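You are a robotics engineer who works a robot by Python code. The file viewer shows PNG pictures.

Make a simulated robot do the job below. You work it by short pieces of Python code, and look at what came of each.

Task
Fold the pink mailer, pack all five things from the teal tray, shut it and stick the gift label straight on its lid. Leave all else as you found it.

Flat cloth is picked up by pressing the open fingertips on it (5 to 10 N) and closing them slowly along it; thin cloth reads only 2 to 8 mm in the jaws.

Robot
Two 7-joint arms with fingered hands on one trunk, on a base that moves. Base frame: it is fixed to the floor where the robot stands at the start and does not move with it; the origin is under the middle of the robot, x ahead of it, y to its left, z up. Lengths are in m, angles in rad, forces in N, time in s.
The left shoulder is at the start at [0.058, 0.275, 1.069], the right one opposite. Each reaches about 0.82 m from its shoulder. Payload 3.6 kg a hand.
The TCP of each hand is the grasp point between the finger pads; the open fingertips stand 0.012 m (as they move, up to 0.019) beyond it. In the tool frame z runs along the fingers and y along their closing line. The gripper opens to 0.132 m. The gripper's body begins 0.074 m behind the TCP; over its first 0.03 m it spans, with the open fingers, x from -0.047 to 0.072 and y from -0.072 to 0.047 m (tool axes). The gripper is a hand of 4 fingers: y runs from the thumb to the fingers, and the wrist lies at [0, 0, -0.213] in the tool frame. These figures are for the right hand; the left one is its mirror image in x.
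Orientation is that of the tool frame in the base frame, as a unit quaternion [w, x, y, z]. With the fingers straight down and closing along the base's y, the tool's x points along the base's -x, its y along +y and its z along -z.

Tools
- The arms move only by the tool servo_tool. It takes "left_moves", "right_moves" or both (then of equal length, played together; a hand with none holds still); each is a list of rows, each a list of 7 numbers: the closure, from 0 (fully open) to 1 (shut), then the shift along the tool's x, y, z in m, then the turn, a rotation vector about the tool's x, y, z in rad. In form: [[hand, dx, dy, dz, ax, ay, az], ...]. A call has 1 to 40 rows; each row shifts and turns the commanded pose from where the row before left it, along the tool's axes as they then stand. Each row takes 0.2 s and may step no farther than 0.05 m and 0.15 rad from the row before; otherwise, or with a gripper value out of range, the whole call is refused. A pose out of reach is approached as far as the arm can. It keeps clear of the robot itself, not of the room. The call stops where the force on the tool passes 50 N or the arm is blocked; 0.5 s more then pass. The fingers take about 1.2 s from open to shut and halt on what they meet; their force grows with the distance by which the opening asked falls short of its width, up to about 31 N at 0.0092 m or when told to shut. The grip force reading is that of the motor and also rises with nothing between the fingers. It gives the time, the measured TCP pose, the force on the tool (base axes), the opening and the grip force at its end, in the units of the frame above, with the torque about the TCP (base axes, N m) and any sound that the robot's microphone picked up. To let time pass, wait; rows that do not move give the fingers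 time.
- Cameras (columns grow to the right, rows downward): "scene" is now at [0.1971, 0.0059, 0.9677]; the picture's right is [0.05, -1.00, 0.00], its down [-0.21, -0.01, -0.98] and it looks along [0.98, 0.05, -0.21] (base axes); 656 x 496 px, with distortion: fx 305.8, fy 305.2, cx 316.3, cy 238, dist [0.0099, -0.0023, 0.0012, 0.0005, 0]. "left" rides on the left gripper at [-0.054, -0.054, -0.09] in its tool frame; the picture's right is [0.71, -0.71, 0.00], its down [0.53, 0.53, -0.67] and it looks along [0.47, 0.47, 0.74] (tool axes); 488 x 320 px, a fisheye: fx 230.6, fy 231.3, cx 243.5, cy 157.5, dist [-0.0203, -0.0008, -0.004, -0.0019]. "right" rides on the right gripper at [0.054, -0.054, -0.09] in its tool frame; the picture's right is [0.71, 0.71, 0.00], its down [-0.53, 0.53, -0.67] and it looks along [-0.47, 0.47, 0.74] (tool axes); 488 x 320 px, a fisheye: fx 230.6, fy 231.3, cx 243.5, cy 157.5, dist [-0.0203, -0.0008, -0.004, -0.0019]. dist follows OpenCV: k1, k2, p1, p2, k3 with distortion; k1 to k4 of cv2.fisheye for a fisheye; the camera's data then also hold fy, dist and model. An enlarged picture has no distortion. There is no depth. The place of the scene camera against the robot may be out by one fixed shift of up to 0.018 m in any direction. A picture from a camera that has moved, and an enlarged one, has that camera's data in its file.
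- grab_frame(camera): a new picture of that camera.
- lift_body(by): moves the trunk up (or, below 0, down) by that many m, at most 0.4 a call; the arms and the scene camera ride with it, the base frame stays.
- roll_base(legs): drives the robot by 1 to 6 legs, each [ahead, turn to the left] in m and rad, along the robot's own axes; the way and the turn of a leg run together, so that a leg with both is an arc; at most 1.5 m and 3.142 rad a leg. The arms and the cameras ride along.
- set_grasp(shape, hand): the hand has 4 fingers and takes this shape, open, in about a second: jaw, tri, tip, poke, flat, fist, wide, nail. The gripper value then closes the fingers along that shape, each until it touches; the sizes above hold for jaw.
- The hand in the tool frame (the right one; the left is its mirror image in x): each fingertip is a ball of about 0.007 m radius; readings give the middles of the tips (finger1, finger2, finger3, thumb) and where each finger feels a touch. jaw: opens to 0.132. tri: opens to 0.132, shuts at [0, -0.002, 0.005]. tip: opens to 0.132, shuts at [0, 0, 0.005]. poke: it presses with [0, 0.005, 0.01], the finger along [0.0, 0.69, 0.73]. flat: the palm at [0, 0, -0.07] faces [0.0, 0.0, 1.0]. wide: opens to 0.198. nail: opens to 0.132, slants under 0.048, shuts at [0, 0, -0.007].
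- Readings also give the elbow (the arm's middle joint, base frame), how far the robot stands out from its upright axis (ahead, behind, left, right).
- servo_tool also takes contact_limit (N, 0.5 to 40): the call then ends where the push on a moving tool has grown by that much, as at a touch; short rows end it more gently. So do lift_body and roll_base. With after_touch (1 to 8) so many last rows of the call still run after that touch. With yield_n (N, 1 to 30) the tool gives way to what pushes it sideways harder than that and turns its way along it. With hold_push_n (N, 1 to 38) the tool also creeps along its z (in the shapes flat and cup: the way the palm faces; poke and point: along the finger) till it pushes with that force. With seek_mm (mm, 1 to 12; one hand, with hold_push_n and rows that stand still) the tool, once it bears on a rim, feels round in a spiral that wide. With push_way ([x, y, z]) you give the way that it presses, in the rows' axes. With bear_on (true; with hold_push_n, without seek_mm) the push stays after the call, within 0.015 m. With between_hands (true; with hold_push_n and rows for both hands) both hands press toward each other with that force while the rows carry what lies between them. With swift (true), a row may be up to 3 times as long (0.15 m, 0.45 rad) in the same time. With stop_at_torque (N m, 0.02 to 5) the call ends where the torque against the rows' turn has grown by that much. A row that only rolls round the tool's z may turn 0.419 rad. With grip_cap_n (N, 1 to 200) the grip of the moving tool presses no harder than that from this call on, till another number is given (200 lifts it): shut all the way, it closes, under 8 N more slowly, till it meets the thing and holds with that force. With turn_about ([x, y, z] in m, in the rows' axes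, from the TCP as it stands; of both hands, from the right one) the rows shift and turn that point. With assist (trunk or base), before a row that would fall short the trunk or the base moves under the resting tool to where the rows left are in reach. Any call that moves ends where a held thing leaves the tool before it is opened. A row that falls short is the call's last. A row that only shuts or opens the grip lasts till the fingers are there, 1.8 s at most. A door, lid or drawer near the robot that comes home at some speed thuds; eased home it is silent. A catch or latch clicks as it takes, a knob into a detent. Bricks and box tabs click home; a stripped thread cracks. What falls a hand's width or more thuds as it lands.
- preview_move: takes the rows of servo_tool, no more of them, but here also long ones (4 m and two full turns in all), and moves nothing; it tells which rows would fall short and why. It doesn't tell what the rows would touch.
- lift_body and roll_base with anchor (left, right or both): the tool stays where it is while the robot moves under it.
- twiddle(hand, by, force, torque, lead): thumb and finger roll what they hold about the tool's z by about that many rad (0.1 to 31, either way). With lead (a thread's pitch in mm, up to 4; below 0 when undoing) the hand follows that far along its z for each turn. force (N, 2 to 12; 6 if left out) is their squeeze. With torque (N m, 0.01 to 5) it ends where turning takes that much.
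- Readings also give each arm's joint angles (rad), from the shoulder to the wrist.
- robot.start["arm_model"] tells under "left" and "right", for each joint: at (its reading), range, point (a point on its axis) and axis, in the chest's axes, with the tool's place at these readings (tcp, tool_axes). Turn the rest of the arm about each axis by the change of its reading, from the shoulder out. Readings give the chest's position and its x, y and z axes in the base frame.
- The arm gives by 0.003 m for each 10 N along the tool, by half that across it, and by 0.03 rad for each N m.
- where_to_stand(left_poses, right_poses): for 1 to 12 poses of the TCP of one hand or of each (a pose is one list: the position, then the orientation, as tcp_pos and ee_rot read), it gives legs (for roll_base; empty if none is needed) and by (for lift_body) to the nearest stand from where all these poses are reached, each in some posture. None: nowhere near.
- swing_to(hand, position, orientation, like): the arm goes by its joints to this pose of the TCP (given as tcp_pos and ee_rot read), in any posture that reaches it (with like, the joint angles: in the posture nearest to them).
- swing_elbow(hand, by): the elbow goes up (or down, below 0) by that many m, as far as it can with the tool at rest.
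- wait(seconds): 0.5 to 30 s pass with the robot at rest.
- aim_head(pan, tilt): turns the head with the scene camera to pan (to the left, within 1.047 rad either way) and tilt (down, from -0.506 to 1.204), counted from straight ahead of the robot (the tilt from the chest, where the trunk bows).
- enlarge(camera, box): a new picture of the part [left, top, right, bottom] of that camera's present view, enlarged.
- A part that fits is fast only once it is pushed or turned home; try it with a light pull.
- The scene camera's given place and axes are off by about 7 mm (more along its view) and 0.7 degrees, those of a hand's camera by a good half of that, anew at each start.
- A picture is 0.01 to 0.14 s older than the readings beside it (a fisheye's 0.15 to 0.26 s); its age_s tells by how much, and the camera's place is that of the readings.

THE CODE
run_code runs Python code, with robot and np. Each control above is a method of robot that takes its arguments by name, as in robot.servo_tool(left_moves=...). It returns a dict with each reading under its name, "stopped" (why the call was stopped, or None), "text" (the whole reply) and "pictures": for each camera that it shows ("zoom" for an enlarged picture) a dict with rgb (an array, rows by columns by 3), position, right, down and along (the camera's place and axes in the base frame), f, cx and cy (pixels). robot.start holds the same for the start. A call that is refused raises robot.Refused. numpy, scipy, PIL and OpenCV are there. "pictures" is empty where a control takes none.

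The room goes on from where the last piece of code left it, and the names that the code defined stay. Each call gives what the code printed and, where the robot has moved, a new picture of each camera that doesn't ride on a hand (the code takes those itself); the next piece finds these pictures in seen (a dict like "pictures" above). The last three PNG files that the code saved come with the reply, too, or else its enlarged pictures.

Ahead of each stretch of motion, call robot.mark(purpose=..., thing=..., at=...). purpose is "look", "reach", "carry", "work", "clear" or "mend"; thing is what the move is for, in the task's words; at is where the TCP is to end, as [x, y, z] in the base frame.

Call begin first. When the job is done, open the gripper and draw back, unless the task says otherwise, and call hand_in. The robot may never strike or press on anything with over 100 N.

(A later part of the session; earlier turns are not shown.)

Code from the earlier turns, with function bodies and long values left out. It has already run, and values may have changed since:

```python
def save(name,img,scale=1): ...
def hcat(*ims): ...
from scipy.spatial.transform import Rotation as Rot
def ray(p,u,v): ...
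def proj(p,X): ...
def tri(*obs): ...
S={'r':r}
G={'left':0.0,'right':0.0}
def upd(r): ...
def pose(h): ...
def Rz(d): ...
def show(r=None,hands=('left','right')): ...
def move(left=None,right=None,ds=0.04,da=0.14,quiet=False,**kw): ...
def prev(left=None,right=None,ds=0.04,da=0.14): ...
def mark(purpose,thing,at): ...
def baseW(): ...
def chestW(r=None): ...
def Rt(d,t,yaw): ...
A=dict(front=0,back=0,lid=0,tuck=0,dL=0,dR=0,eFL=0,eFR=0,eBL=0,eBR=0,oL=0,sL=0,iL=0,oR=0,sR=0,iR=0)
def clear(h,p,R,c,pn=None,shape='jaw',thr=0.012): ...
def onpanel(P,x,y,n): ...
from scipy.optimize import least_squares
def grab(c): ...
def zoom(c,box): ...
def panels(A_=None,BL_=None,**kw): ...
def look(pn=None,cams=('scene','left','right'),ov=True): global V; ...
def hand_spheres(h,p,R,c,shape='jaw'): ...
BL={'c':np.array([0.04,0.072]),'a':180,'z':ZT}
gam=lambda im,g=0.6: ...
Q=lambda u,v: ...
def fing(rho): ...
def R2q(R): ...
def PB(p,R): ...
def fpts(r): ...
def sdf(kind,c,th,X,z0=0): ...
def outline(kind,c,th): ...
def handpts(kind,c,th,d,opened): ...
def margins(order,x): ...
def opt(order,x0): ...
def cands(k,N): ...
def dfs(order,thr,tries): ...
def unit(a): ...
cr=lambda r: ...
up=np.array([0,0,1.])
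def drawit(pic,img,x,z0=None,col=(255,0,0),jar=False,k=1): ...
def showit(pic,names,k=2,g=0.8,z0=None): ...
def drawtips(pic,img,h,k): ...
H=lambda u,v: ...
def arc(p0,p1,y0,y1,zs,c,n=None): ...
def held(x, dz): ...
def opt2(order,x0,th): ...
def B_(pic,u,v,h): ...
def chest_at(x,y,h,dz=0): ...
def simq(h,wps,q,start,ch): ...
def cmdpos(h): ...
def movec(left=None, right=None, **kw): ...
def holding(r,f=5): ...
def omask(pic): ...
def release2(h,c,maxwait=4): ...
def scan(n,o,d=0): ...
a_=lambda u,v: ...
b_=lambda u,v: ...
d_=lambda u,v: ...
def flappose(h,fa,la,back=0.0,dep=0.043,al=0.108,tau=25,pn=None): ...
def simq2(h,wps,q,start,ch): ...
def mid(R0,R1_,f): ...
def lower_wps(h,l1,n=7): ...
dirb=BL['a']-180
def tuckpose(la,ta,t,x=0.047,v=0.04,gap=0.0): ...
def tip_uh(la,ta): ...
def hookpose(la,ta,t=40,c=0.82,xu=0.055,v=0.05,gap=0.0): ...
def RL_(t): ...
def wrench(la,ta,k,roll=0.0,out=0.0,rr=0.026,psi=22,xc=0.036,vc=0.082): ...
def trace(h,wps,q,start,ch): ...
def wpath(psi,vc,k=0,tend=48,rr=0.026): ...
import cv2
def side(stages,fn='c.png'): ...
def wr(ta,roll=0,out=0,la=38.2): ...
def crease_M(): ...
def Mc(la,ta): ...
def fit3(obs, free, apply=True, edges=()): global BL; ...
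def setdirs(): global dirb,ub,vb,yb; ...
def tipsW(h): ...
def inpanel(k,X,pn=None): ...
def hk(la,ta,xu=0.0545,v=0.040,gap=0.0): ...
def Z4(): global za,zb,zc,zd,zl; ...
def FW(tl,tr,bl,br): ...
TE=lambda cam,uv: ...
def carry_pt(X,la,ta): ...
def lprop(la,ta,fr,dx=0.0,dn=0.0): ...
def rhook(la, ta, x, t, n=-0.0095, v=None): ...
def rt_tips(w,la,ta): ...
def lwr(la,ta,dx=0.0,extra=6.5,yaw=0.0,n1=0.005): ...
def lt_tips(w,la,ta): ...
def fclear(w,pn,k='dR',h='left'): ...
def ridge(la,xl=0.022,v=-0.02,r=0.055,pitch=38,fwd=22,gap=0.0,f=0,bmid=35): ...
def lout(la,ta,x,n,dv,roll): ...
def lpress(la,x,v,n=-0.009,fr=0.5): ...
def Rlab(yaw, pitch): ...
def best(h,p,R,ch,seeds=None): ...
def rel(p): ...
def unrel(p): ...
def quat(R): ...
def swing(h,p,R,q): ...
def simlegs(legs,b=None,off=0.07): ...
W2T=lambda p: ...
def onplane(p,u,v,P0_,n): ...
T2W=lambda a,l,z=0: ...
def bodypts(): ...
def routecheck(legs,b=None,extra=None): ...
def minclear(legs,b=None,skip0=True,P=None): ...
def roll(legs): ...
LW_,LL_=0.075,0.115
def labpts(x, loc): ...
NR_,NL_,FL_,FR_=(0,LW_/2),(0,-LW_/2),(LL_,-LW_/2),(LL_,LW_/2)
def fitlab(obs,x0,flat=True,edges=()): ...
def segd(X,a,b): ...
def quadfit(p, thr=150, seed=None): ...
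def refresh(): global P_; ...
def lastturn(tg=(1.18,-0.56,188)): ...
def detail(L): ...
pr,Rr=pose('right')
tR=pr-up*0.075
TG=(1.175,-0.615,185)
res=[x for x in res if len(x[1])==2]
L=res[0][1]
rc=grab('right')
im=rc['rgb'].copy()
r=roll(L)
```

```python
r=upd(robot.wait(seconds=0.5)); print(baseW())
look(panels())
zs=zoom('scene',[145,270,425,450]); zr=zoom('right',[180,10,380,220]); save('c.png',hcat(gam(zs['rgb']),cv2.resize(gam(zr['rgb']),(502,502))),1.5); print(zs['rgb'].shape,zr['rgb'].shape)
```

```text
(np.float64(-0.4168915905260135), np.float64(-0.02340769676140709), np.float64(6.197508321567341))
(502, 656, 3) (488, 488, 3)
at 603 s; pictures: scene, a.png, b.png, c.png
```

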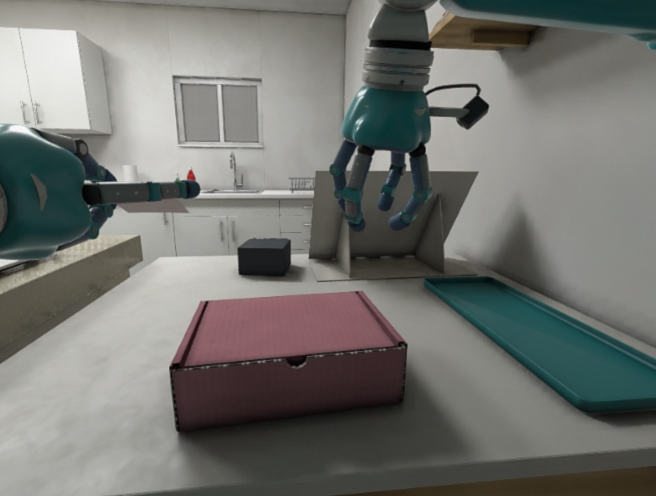

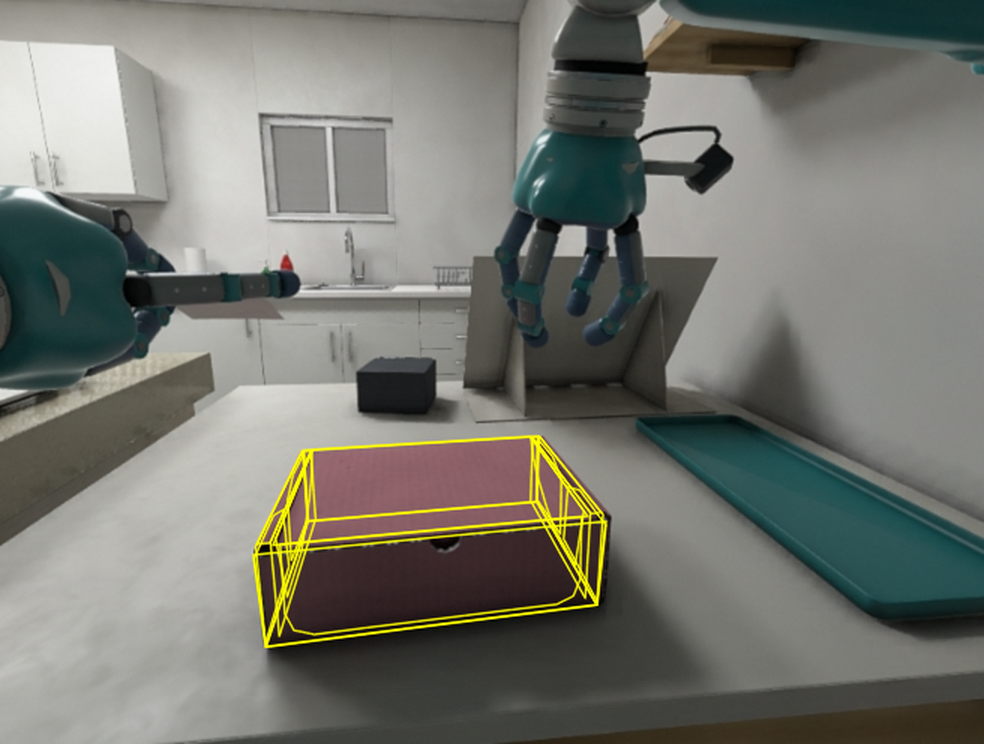

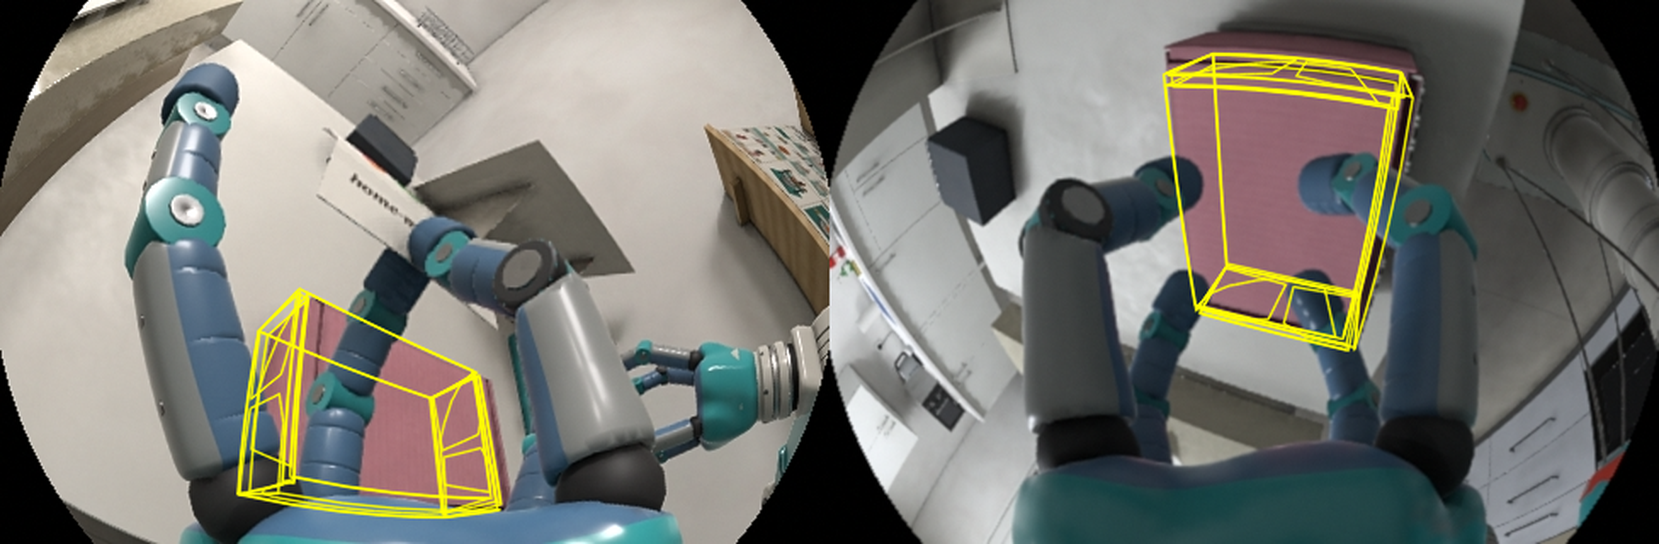

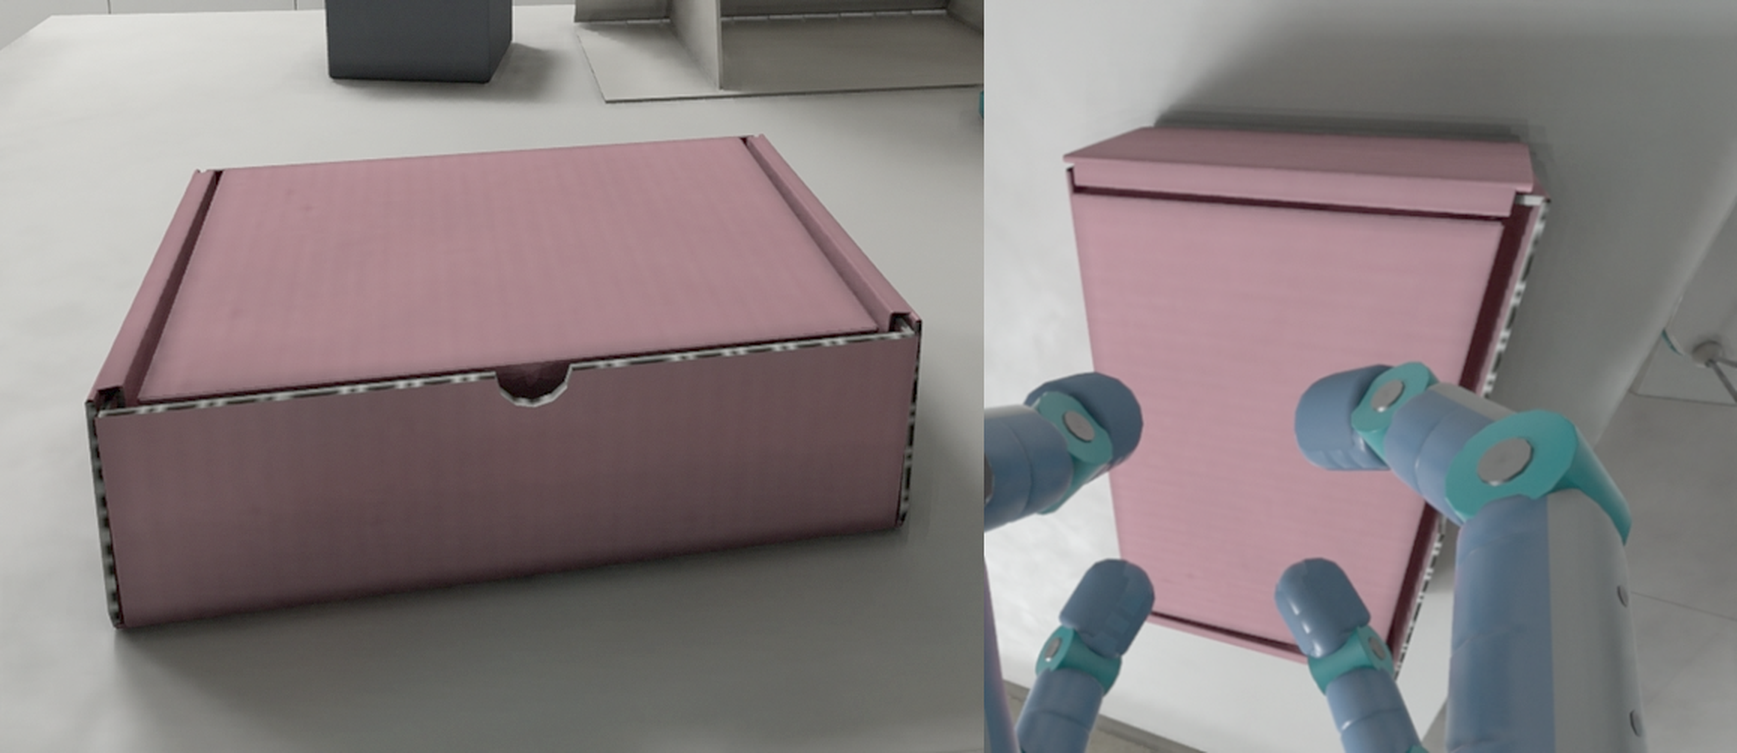

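```python
LW2,LL2=0.1095,0.149
def fitlid(obs,x0=None,edges=(),pitch=True):
    # same form as the label: x = middle of the front edge of the lid top, yaw front->hinge, pitch, roll
    def f(x):
        o=[]
        for cam,loc,uv in obs:
            c,w=ray(cam,*uv); d=labpts(x,loc)[0]-c; o+=list((d-w*(d@w))*1000)
        for cam,l1,l2,uv in edges:
            X1,X2=labpts(x,[l1,l2]); c,w=ray(cam,*uv); n=np.cross(w,X2-X1); o.append((X1-c)@n/np.linalg.norm(n)*1000)
        return np.r_[o,(x[4]+1.3)*1.0,x[5]*3]
    so=least_squares(f,np.array([0.075,-0.028,0.895,4,-1,0] if x0 is None else x0,float),x_scale=[.001]*3+[1]*3); print(so.x.round(4),'rms %.2f'%np.sqrt(np.mean(so.fun[:-2]**2))); return so.x
dFL,dFR,dHL,dHR=(0,-LW2),(0,LW2),(LL2,-LW2),(LL2,LW2)
xs=fitlid([(zs,l,(u/1.5,v/1.5)) for l,(u,v) in((dHL,(223,171)),(dHR,(742,139)),(dFR,(877,327)),(dFL,(137,399)))])
k=1.543
xr=fitlid([(zr,l,((u-984)/k,v/k)) for l,(u,v) in((dHR,(1074,193)),(dFR,(1502,223)))],edges=[(zr,dHL,dHR,((1120-984)/k,562/k)),(zr,dFL,dFR,((1400-984)/k,600/k)),(zr,dHL,dFL,((1160-984)/k,611/k)),(zr,dHL,dFL,((1300-984)/k,644/k))])
print('old model',onpanel(panels()['lid'],0.149,0,-0.003).round(4),dirb)
print(S['r']['chest axes'],S['r']['chest position'],S['r']['robot x, y, heading'])
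```

```text
[ 0.071  -0.0317  0.8922  4.2944 -1.1364 -0.0543] rms 0.44
[ 0.0694 -0.044   0.8985  3.3117 -1.6265  0.0804] rms 0.71
old model [ 0.0753 -0.0285  0.8957] 4.219425307314651
[[-0.8726, -0.4877, -0.0271], [0.4879, -0.8729, -0.0003], [-0.0235, -0.0134, 0.9996]] [1.5775, 0.5443, 1.157] [1.5814, 0.5467, -2.632]
at 603 s; pictures: none, as the robot has not moved
```

```python
xd=np.array([0.0703,-0.036,0.895,4.0,-1.3,0])
def onlid(al,rt,h=0): return labpts(xd,(al,rt))[0]+up*h
AL0=0.149-0.1325   # near edge of the label, from the lid's front edge
pl,Rl=pose('left'); pr,Rr=pose('right'); ch=chestW()
pH=onlid(AL0+0.012,0.0195,0.088); RH=Rlab(xd[3],20)
cD=cr(0.0176); pDh=onlid(AL0+0.11,0.03,0.115); RD=Rt(xd[3],0,xd[3]+45)
Lw=[(pl+np.array([0.004,-0.05,-0.01]),mid(Rl,RH,0.25),1.0,3),(pH+np.array([0,0.03,0.015]),mid(Rl,RH,0.8),1.0,4),(pH,RH,1.0,3)]
Rw=[(pDh+up*0.01,mid(Rr,RD,0.8),0.78,4),(pDh,RD,cD,3)]
def hh2(wr_,wl):
    Xr,rr_,Nr=hand_spheres('right',*wr_[:3]); Xl,rl,Nl=hand_spheres('left',wl[0],wl[1],0.95,'tip')
    D=np.linalg.norm(Xr[:,None]-Xl[None],axis=2)-rr_[:,None]-rl[None]; i,j=np.unravel_index(D.argmin(),D.shape); return 'R%s/L%s %.0f'%(Nr[i],Nl[j],D[i,j]*1000)
print(hh2(Rw[0],Lw[0]),hh2(Rw[1],Lw[1]),hh2(Rw[1],Lw[2]))
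pP=onlid(AL0+0.014,0.0195,0.027); RP=Rlab(xd[3],35); pD=onlid(AL0+0.096,0.0195,0.013)
print('press',hh2((pD,RD,cD),(pP,RP)))
print(simq2('left',Lw+[(pP,RP,1.0)],np.array(S['r']['left_joint angles']),(pl,Rl),ch)[1])
print(simq2('right',Rw+[(pD,RD,cD)],np.array(S['r']['right_joint angles']),(pr,Rr),ch)[1])
r=prev(left=Lw+[(pP,RP,1.0)],right=Rw+[(pDh,RD,cD,6),(pD,RD,cD)])
if 'every row is in reach' in r['text']:
    mark('carry','gift label',pH)
    r=movec(left=Lw,right=Rw); r=upd(robot.wait(seconds=0.5))
    look(None,ov=False)
```

```text
Rf2/Lf3tip 68 Rf2/Lthtip 55 Rf2/Lthtip 62
press Rf2/Lthtip 38
y 0.20..0.37 z 1.14..1.22 err 0.000 margin 0.32(j4) |j6|min 1.46 end [ 1.56  0.11 -1.6   1.49  0.53 -1.46 -1.26]
y -0.37..-0.22 z 1.14..1.20 err 0.000 margin 0.32(j6) |j6|min 1.54 end [ 1.47  0.27 -1.17  0.69 -1.73  1.54  1.51]
16 rows: every row is in reach
left fingertips at the last pose, as now bent (base frame): [[1.121, 0.3, 0.92], [1.089, 0.368, 0.916], [1.052, 0.433, 0.92], [1.085, 0.365, 0.923]]
right fingertips at the last pose, as now bent (base frame): [[1.026, 0.358, 0.905], [1.045, 0.321, 0.905], [1.008, 0.303, 0.906], [0.99, 0.339, 0.906]]
t 605.6 stopped: None
left p [ 0.0992 -0.052   0.9838] z [ 0.94  0.07 -0.34] y [-0.34 -0.02 -0.94] F [ 0.  -0.2 -0.5] gap 0.0 gf 10.0 elb [-0.09  0.2   1.16] q [ 1.63  0.12 -1.64  1.62  0.36 -1.64 -1.15]
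right p [ 0.1984 -0.0555  1.0144] z [ 0.    0.01 -1.  ] y [-0.75  0.66 -0.  ] F [0.6 0.2 0.1] gap 0.02 gf 0.0 elb [-0.04 -0.23  1.2 ] q [ 1.64  0.3  -1.11  0.61 -1.68  1.69  1.45]
  > left_touch: [-, [-0.0001, 0.0009, 0.0043], -, [0.0001, 0.0015, 0.0036]]
  > left joints allow a turn about the tool's z of: [1.047, -3.142]
  > right joints allow a turn about the tool's z of: [1.571, -4.363]
  > stops so far: 1
at 606 s; pictures: scene, a.png, b.png
```

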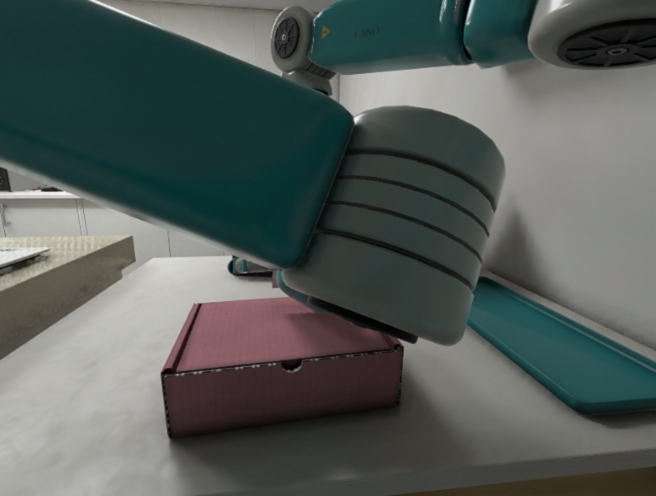

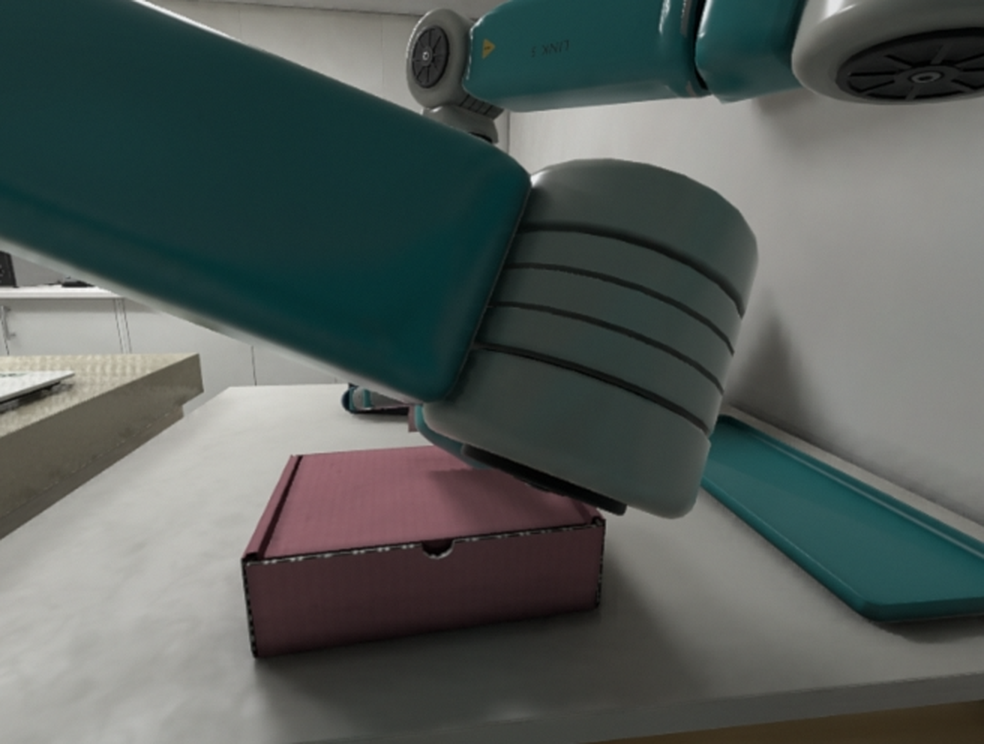

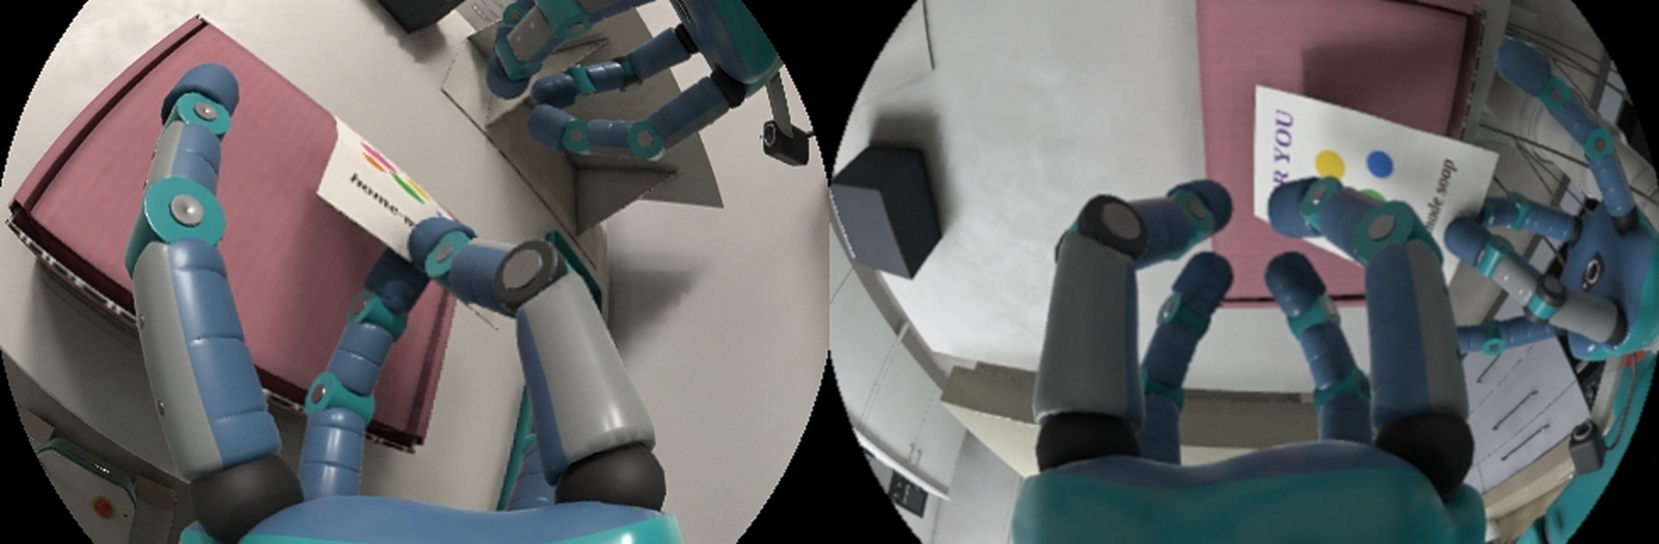

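```python
zA=zoom('left',[70,0,190,110]); zB=zoom('left',[0,70,110,200]); zC=zoom('left',[190,170,300,280]); zD=zoom('left',[170,55,310,205])
save('a.png',np.vstack([hcat(gam(zA['rgb']),gam(zB['rgb'])),hcat(gam(zC['rgb']),zD['rgb'])]),1.5)
zE=zoom('right',[205,0,405,200]); save('b.png',zE['rgb'],2.5)
```

```text
at 606 s; pictures: a.png, b.png
```

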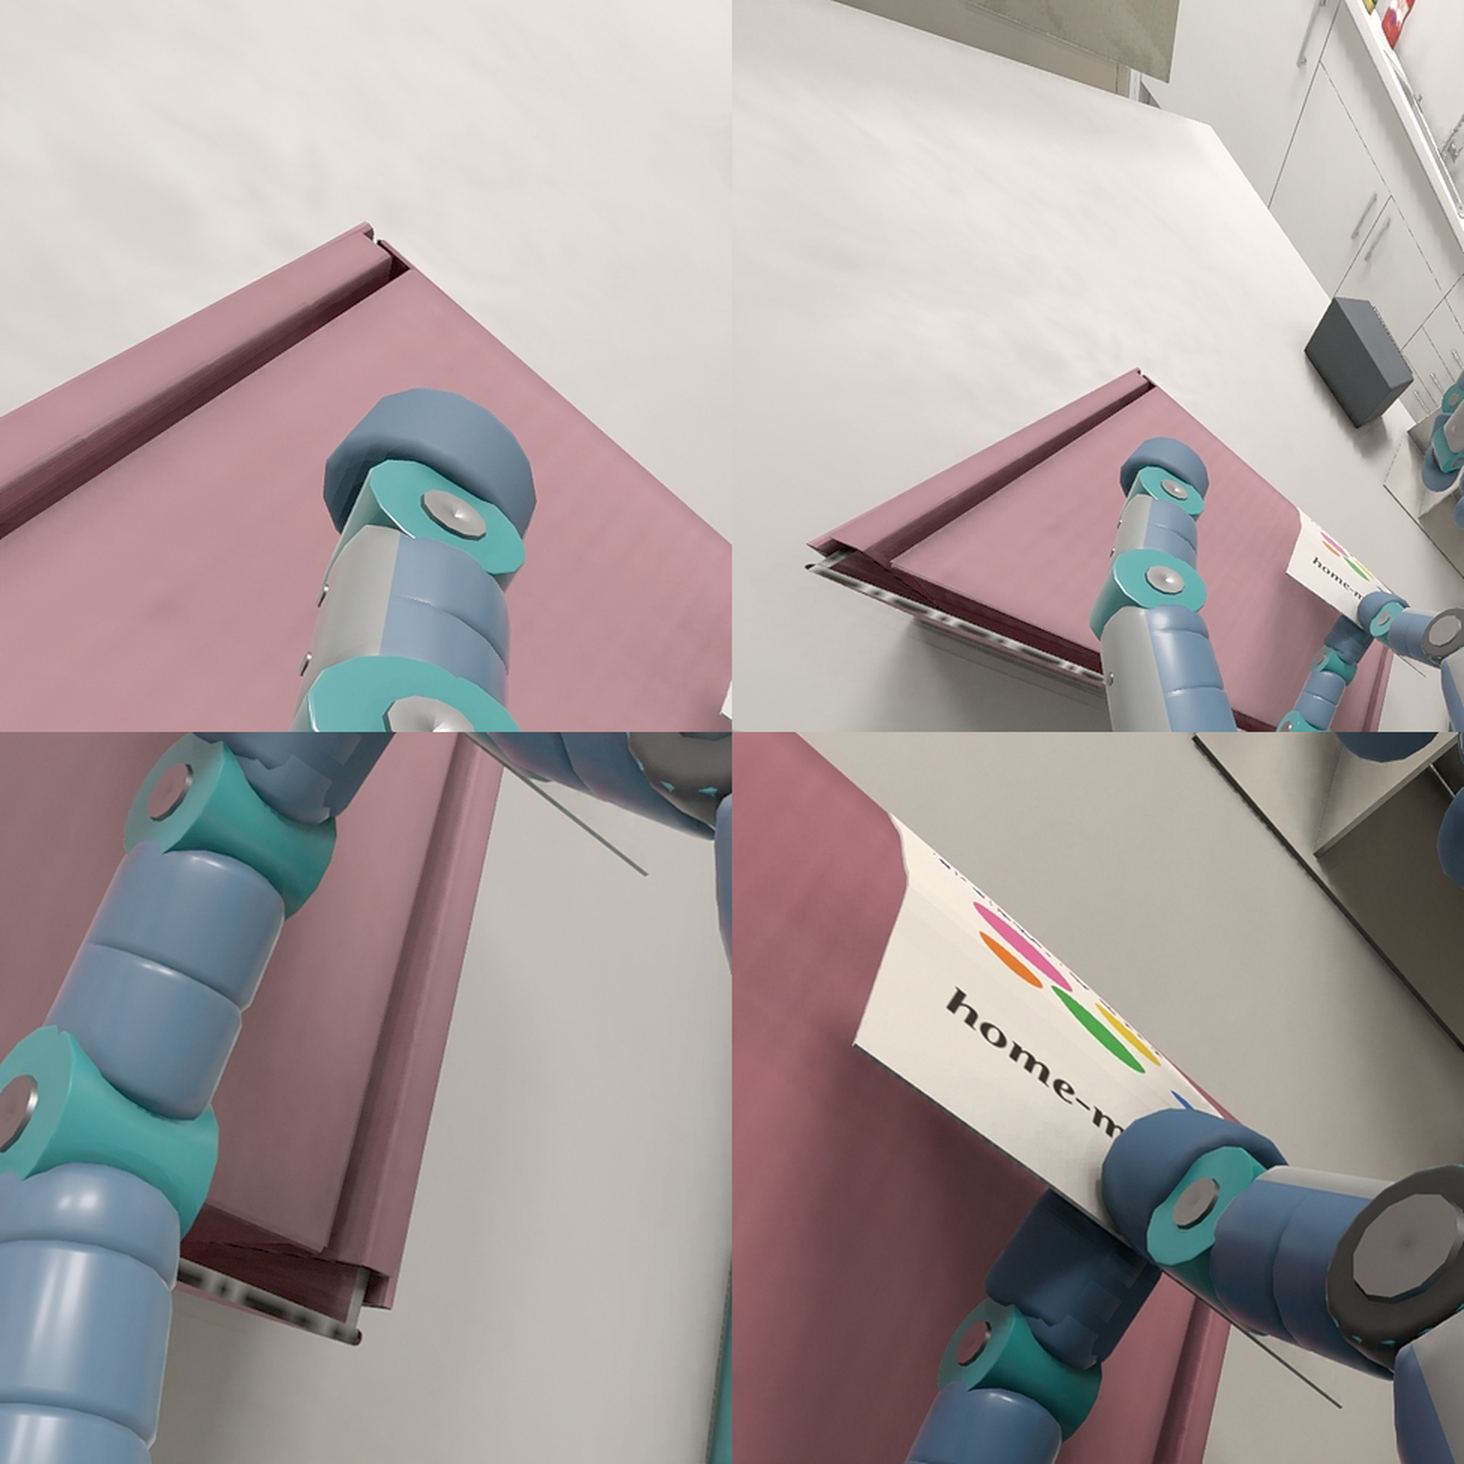

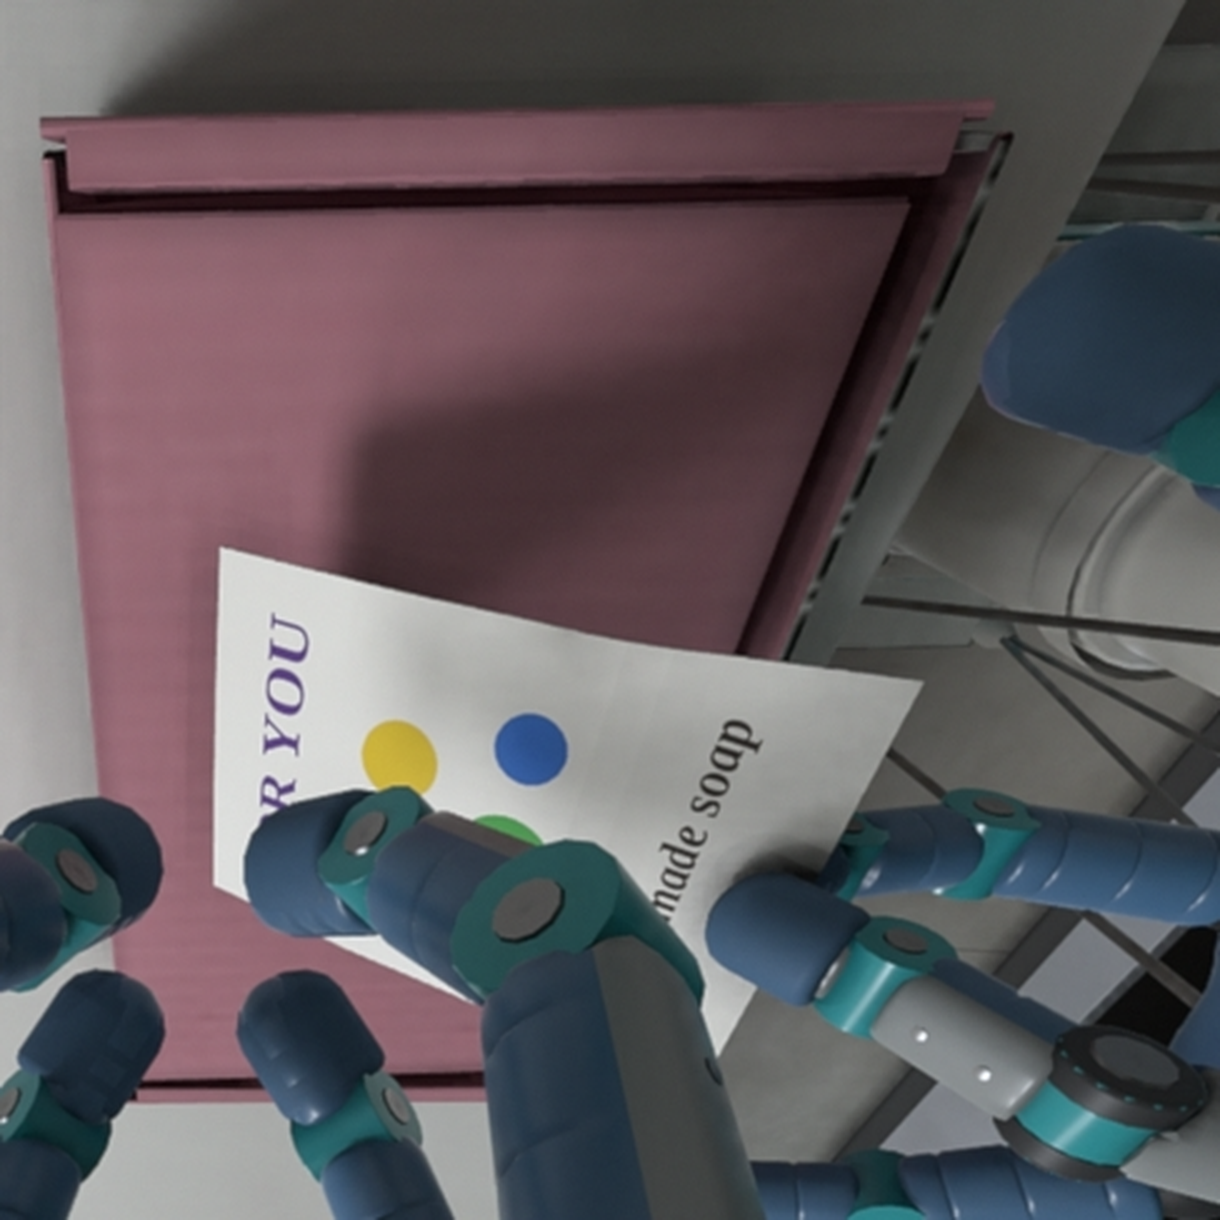

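```python
f_=lambda u,v,ox=0,oy=0,k=1.5:((u-ox)/k,(v-oy)/k)
oLd=[(zA,dHL,f_(411,269)),(zB,dFL,f_(891,564,732)),(zC,dFR,f_(326,1249,0,732))]; eLd=[(zA,dHL,dHR,f_(700,520)),(zD,dHL,dHR,f_(850,782,732,732)),(zC,dFR,dHR,f_(440,800,0,732))]
xl=fitlid(oLd,edges=eLd)
g_=lambda u,v:(u/2.5,v/2.5)
oRd=[(zE,dHR,g_(60,213)),(zE,dFR,g_(908,200))]; eRd=[(zE,dHL,dFL,g_(200,1080)),(zE,dHL,dFL,g_(450,1075)),(zE,dHL,dHR,g_(101,795)),(zE,dFL,dFR,g_(740,645))]
xr=fitlid(oRd,edges=eRd)
xd=fitlid(oLd+oRd,edges=eLd+eRd)
def inlid(X,x=None):
    x=xd if x is None else x; O=labpts(x,(0,0))[0]; ea=labpts(x,(1,0))[0]-O; er=labpts(x,(0,1))[0]-O; return ((np.asarray(X)-O)@np.c_[ea,er,np.cross(er,ea)]*1000).round(1)
NRp=tri((zD,*f_(1342,1407,732,732)),(zE,*g_(923,682))); FLp=tri((zD,*f_(890,812,732,732)),(zE,*g_(213,885))); print(inlid(NRp[0]),NRp[1],inlid(FLp[0]),FLp[1])
def chain(x,s,rt):
    # x: near middle (3), yaw, roll, pitch at the near end, total extra droop
    S_=np.linspace(0,s,24); th=np.radians(x[5]+x[6]*(1-(1-np.clip(S_/LL_,0,1))**3)); ds=s/23
    a=np.sum((np.cos(th[1:])+np.cos(th[:-1]))/2)*ds; d=np.sum((np.sin(th[1:])+np.sin(th[:-1]))/2)*ds
    p0=np.radians(x[5]); R=Rz(x[3])@Rot.from_rotvec([0,p0,0]).as_matrix()@Rot.from_rotvec([np.radians(x[4]),0,0]).as_matrix()@Rot.from_rotvec([0,-p0,0]).as_matrix()
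    return x[:3]+R@np.array([a,-rt,-d])
def fitchain(obs,x0):
    def f(x):
        o=[]
        for cam,loc,uv in obs:
            c,w=ray(cam,*uv); d=chain(x,*loc)-c; o+=list((d-w*(d@w))*1000)
        return np.r_[o,x[4]*0.2,(x[5]-x0[5])*0.1]
    so=least_squares(f,np.array(x0,float),x_scale=[.001]*3+[1]*4); print(so.x.round(4),'rms %.2f'%np.sqrt(np.mean(so.fun[:-2]**2))); return so.x
oc=[(zD,NL_,f_(856,1043,732,732)),(zD,NR_,f_(1342,1407,732,732)),(zD,FL_,f_(890,812,732,732)),(zE,FR_,g_(220,547)),(zE,FL_,g_(213,885)),(zE,NR_,g_(923,682))]
xc_=fitchain(oc,[0.093,-0.052,0.986,4,0,20,20])
for n,l in(('NL',NL_),('NR',NR_),('FL',FL_),('FR',FR_)): print(n,inlid(chain(xc_,*l)))
pl,Rl=pose('left'); print('near mid in tool',((xc_[:3]-pl)@Rl).round(4),'TCP',inlid(pl),'hand yaw',np.degrees(np.arctan2(Rl[1,2],Rl[0,2])))
```

```text
[ 0.0685 -0.032   0.8954  5.347  -1.5955 -0.0134] rms 0.16
[ 0.0711 -0.0294  0.8964  4.761  -1.5927  0.2009] rms 0.46
[ 0.0695 -0.0311  0.8958  5.4605 -1.3724  0.1205] rms 0.94
[28.  62.4 90.1] [0.0014, 0.0014] [123.  -11.6  26.8] [0.0013, 0.0013]
[ 0.0977 -0.0537  0.9868  5.0645  0.4002 16.6946 21.4314] rms 0.66
NL [ 28.5 -12.5  90.6]
NR [27.8 62.5 90.2]
FL [123.1 -11.9  26.4]
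FR [122.4  63.1  26.1]
near mid in tool [ 0.0018 -0.0022 -0.0027] TCP [29.9 23.2 87.3] hand yaw 4.273951591333839
at 606 s; pictures: none, as the robot has not moved
```

```python
xd[3]=5.25; xd[5]=0.0
BL['c']=onlid(0.068,0)[:2]; BL['a']=180+xd[3]; BL['z']=0.823; setdirs(); A['lid']=95.2
loc=(xc_[:3]-pl)@Rl; dyaw=xd[3]-xc_[3]; hy=np.degrees(np.arctan2(Rl[1,2],Rl[0,2]))+dyaw
def lay(al,h,p):
    R=Rlab(hy,p); return onlid(al/1000,0.0195,h/1000)-R@loc,R,1.0
Lw=[lay(35,76,20)+(2,),lay(37,65,20)+(2,),lay(27,48,26)+(3,),lay(23.5,36,33)+(3,),lay(22,26,40)+(3,)]
for w in Lw[2:]: print(clear('left',w[0],w[1],1.0,shape='tip',thr=0.02))
RD=Rt(xd[3],0,xd[3]+45); pD=onlid(0.115,0.0195,0.012)
Rw=[(pD+up*0.07,RD,cD,7),(pD+up*0.035,RD,cD,6)]
print(hh2(Rw[0],Lw[1]),hh2(Rw[1],Lw[-1]),hh2((pD,RD,cD),Lw[-1]))
print(simq2('left',Lw,np.array(S['r']['left_joint angles']),(pl,Rl),chestW())[1])
r=prev(left=Lw,right=Rw)
ok='every row is in reach' in r['text']
```

```text
[]
['front+/f2 15', 'lid-/f2 18', 'tuck-/f2 18']
['front+/f2 9', 'lid-/f2tip 8', 'tuck+/f2 11', 'oL+/f3tip 18', 'sL-/f3tip 17', 'iL+/f3tip 18']
Rf2/Lthtip 41 Rf2/Lth 54 Rf2/Lth 46
y 0.20..0.22 z 1.14..1.16 err 0.000 margin 0.38(j6) |j6|min 1.48 end [ 1.53  0.14 -1.56  1.54  0.6  -1.48 -1.29]
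13 rows: every row is in reach
left fingertips at the last pose, as now bent (base frame): [[1.132, 0.301, 0.916], [1.1, 0.369, 0.912], [1.063, 0.434, 0.915], [1.095, 0.366, 0.919]]
right fingertips at the last pose, as now bent (base frame): [[1.024, 0.344, 0.938], [1.035, 0.323, 0.938], [1.014, 0.311, 0.938], [1.003, 0.333, 0.938]]
at 606 s; pictures: scene
```

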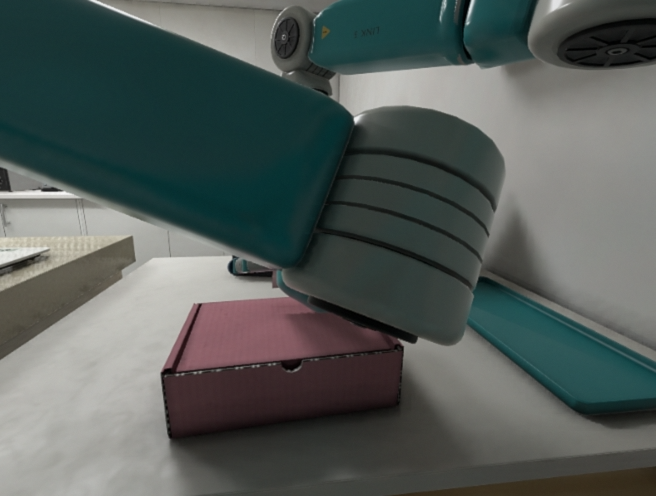

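```python
if ok:
    mark('carry','gift label',Lw[-1][0])
    r=move(left=Lw,right=Rw); r=upd(robot.wait(seconds=0.5))
    look(None,ov=False)
    zD=zoom('left',[130,20,330,220]); zE=zoom('right',[170,30,400,260]); save('c.png',hcat(zD['rgb'],zE['rgb']),1.8)
    print(r['left_touch'],[l for l in r['text'].split('\n') if 'sound' in l])
```

```text
t 609.3 stopped: None
left p [ 0.0967 -0.0475  0.9167] z [ 0.77  0.06 -0.64] y [-0.64 -0.05 -0.77] F [ 1.4 -0.9  0.4] gap 0.0 gf 10.1 elb [-0.09  0.22  1.14] q [ 1.54  0.15 -1.54  1.54  0.6  -1.48 -1.3 ]
right p [ 0.1879 -0.0392  0.9448] z [ 0. -0. -1.] y [-0.77  0.64 -0.  ] F [-0.4  0.2 -0.6] gap 0.0207 gf 0.0 elb [-0.04 -0.22  1.16] q [ 1.55  0.26 -1.14  0.66 -1.72  1.6   1.49]
  > left_touch: [-, [-0.0004, 0.0009, 0.0045], -, [-0.0003, -0.0002, 0.0052]]
  > left joints allow a turn about the tool's z of: [1.745, -2.967]
  > right joints allow a turn about the tool's z of: [1.571, -4.363]
  > stops so far: 1
[None, [-0.0001, 0.0009, 0.0035], None, [0.0007, 0.0, 0.0048]] []
at 610 s; pictures: scene, a.png, b.png, c.png
```

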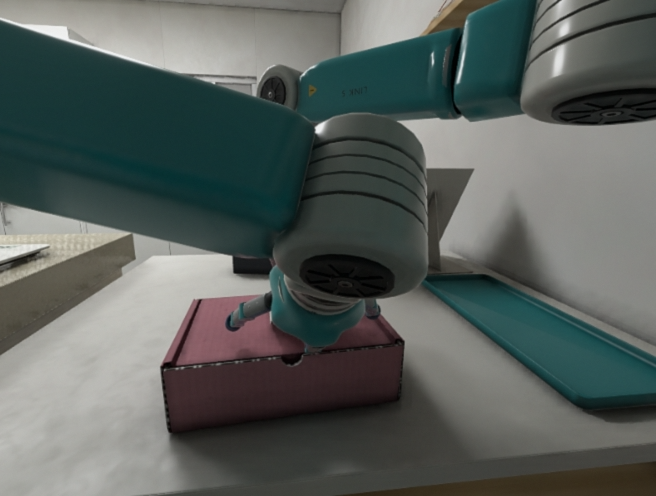

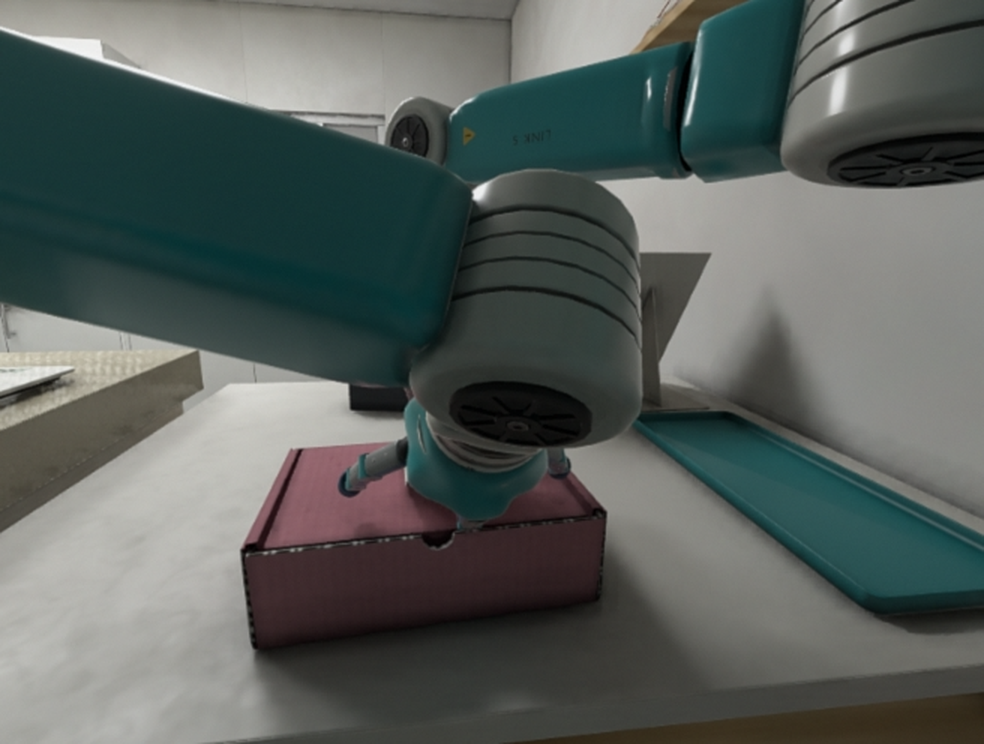

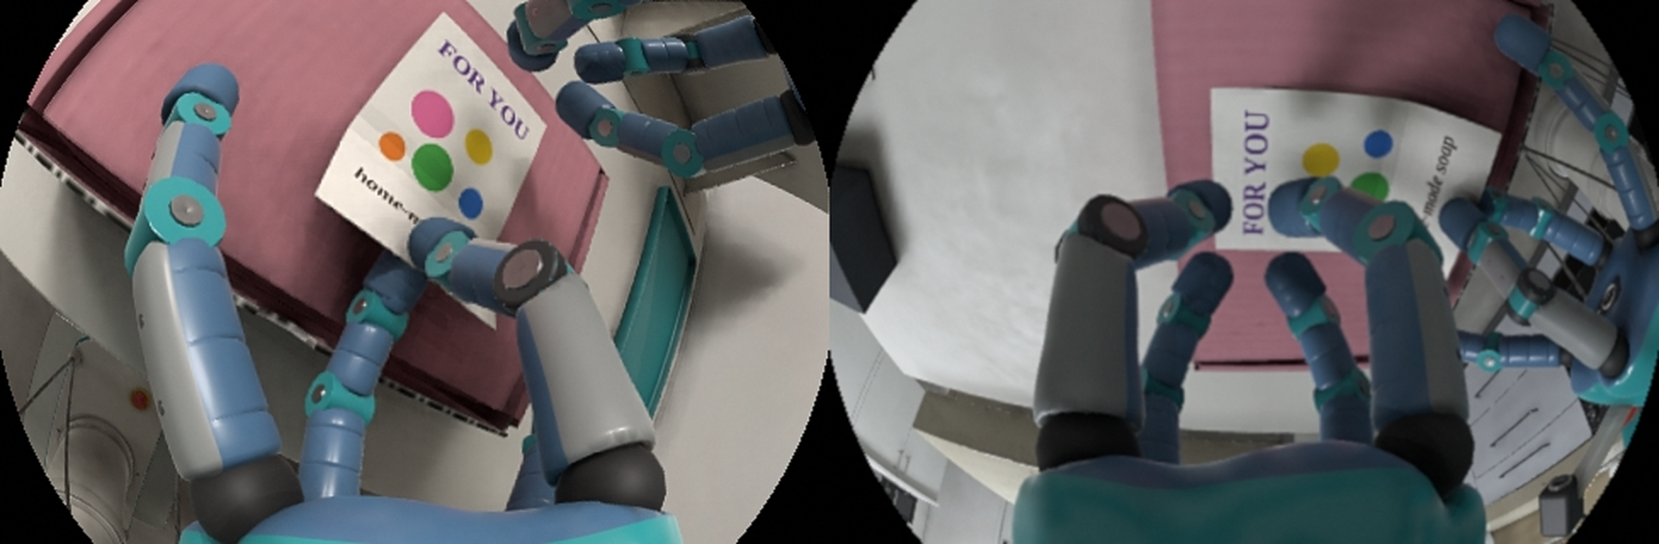

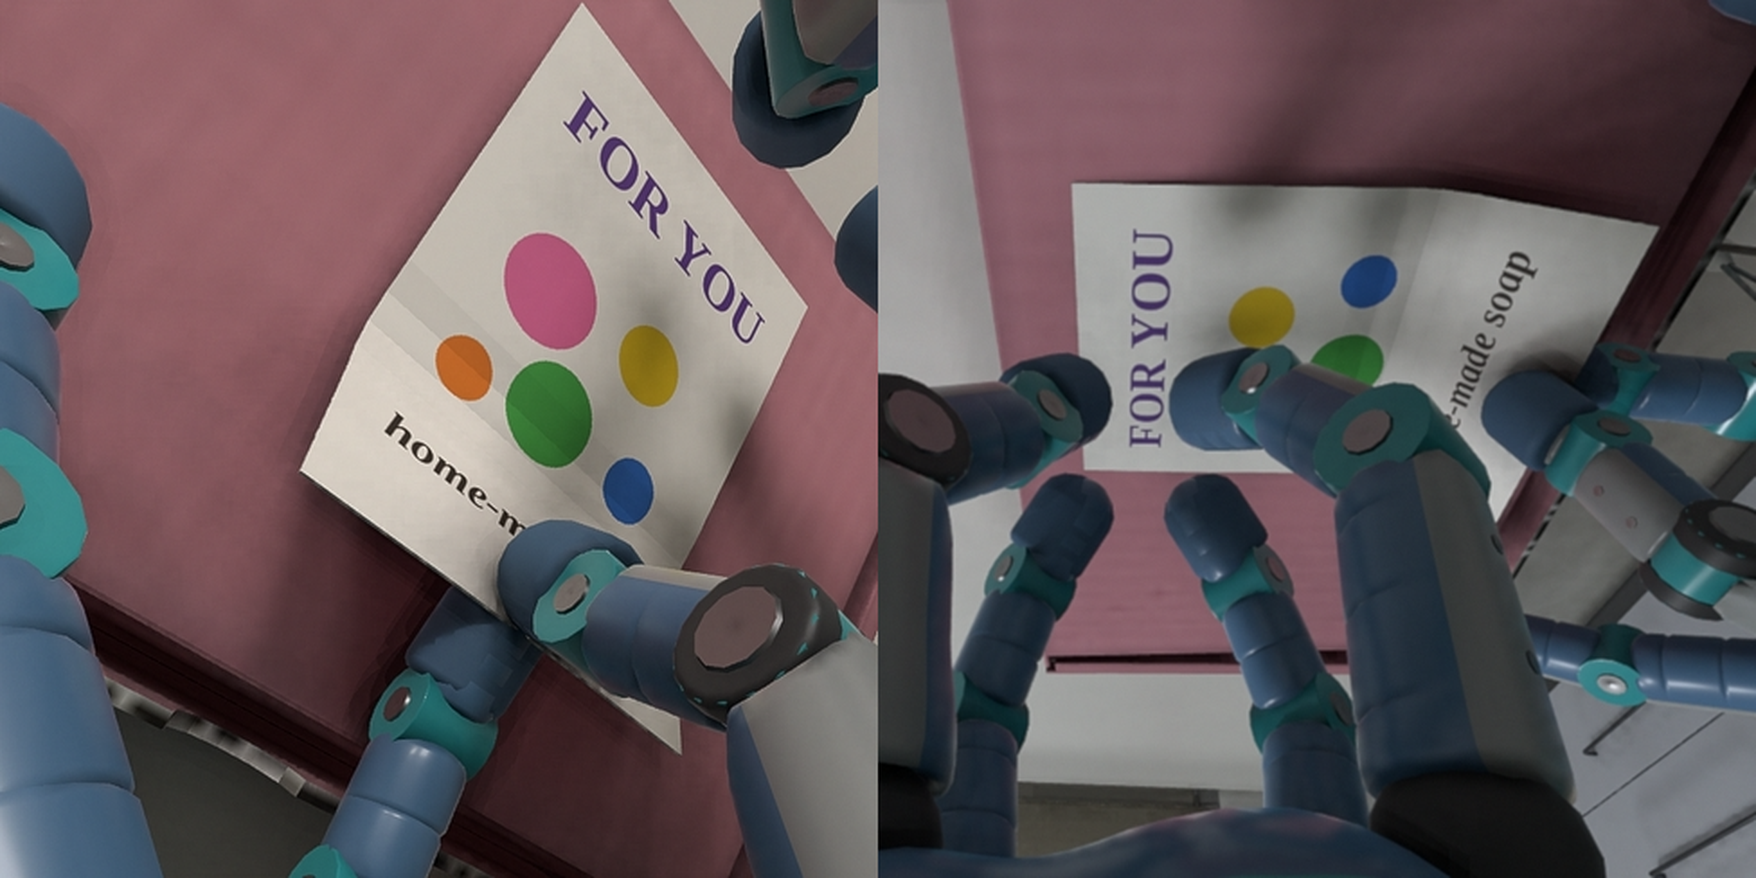

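```python
def onl(cam,u,v,ox=0,k=1.8):
    O=labpts(xd,(0,0))[0]; n=np.cross(labpts(xd,(0,1))[0]-O,labpts(xd,(1,0))[0]-O); return inlid(onplane(cam,(u-ox)/k,v/k,O,n))[:2]
ang=lambda a,b: round(float(np.degrees(np.arctan2(*(b-a)[::-1]))),2)
for nm,cam,ox,pts in(('left',zD,0,dict(FL=(583,4),FR=(807,306),Le=(410,258),Re=(715,490),h1=(670,0),h2=(835,225),f1=(100,592),f2=(350,728))),('right',zE,878,dict(FL=(1084,469),FR=(1072,183),Le=(1280,473),Re=(1380,187),h1=(995,365),h2=(948,0),s1=(1340,648),s2=(1060,657)))):
    P={k:onl(cam,*v,ox) for k,v in pts.items()}; print(nm,{k:v.tolist() for k,v in P.items()})
    print('   far edge',ang(P['FL'],P['FR']),'hinge',ang(P['h1'],P['h2']),'sides',ang(P['Le'],P['FL']),ang(P['Re'],P['FR']),'lid side',ang(P['s1'],P['s2']) if 's1' in P else '')
print(inlid(tipsW('right')))
```

```text
left {'FL': [132.0, -14.2], 'FR': [131.2, 61.3], 'Le': [70.3, -15.0], 'Re': [80.4, 60.9], 'h1': [150.3, -1.2], 'h2': [152.6, 58.2], 'f1': [1.0, -24.5], 'f2': [1.7, 16.5]}
   far edge 90.61 hinge 87.78 sides 0.74 0.45 lid side 
right {'FL': [132.7, -19.4], 'FR': [131.6, 57.0], 'Le': [75.9, -21.9], 'Re': [67.2, 55.9], 'h1': [153.4, 14.7], 'h2': [151.5, 87.0], 's1': [38.7, -110.1], 's2': [146.3, -112.6]}
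   far edge 90.82 hinge 91.51 sides 2.52 0.98 lid side -1.33
[[105.9  31.   41.6]
 [106.3   7.3  42.3]
 [130.2   6.5  41.1]
 [130.4  30.9  40.3]]
at 610 s; pictures: none, as the robot has not moved
```

```python
z1=zoom('left',[5,0,115,110]); z2=zoom('left',[240,170,330,265]); z3=zoom('left',[300,60,380,160]); z4=zoom('left',[235,0,335,90])
save('a.png',np.vstack([hcat(gam(z1['rgb']),gam(z2['rgb'])),hcat(gam(z3['rgb']),gam(z4['rgb']))]),1.5)
z5=zoom('right',[170,0,440,130]); save('b.png',gam(z5['rgb']),2.5)
```

```text
at 610 s; pictures: a.png, b.png
```

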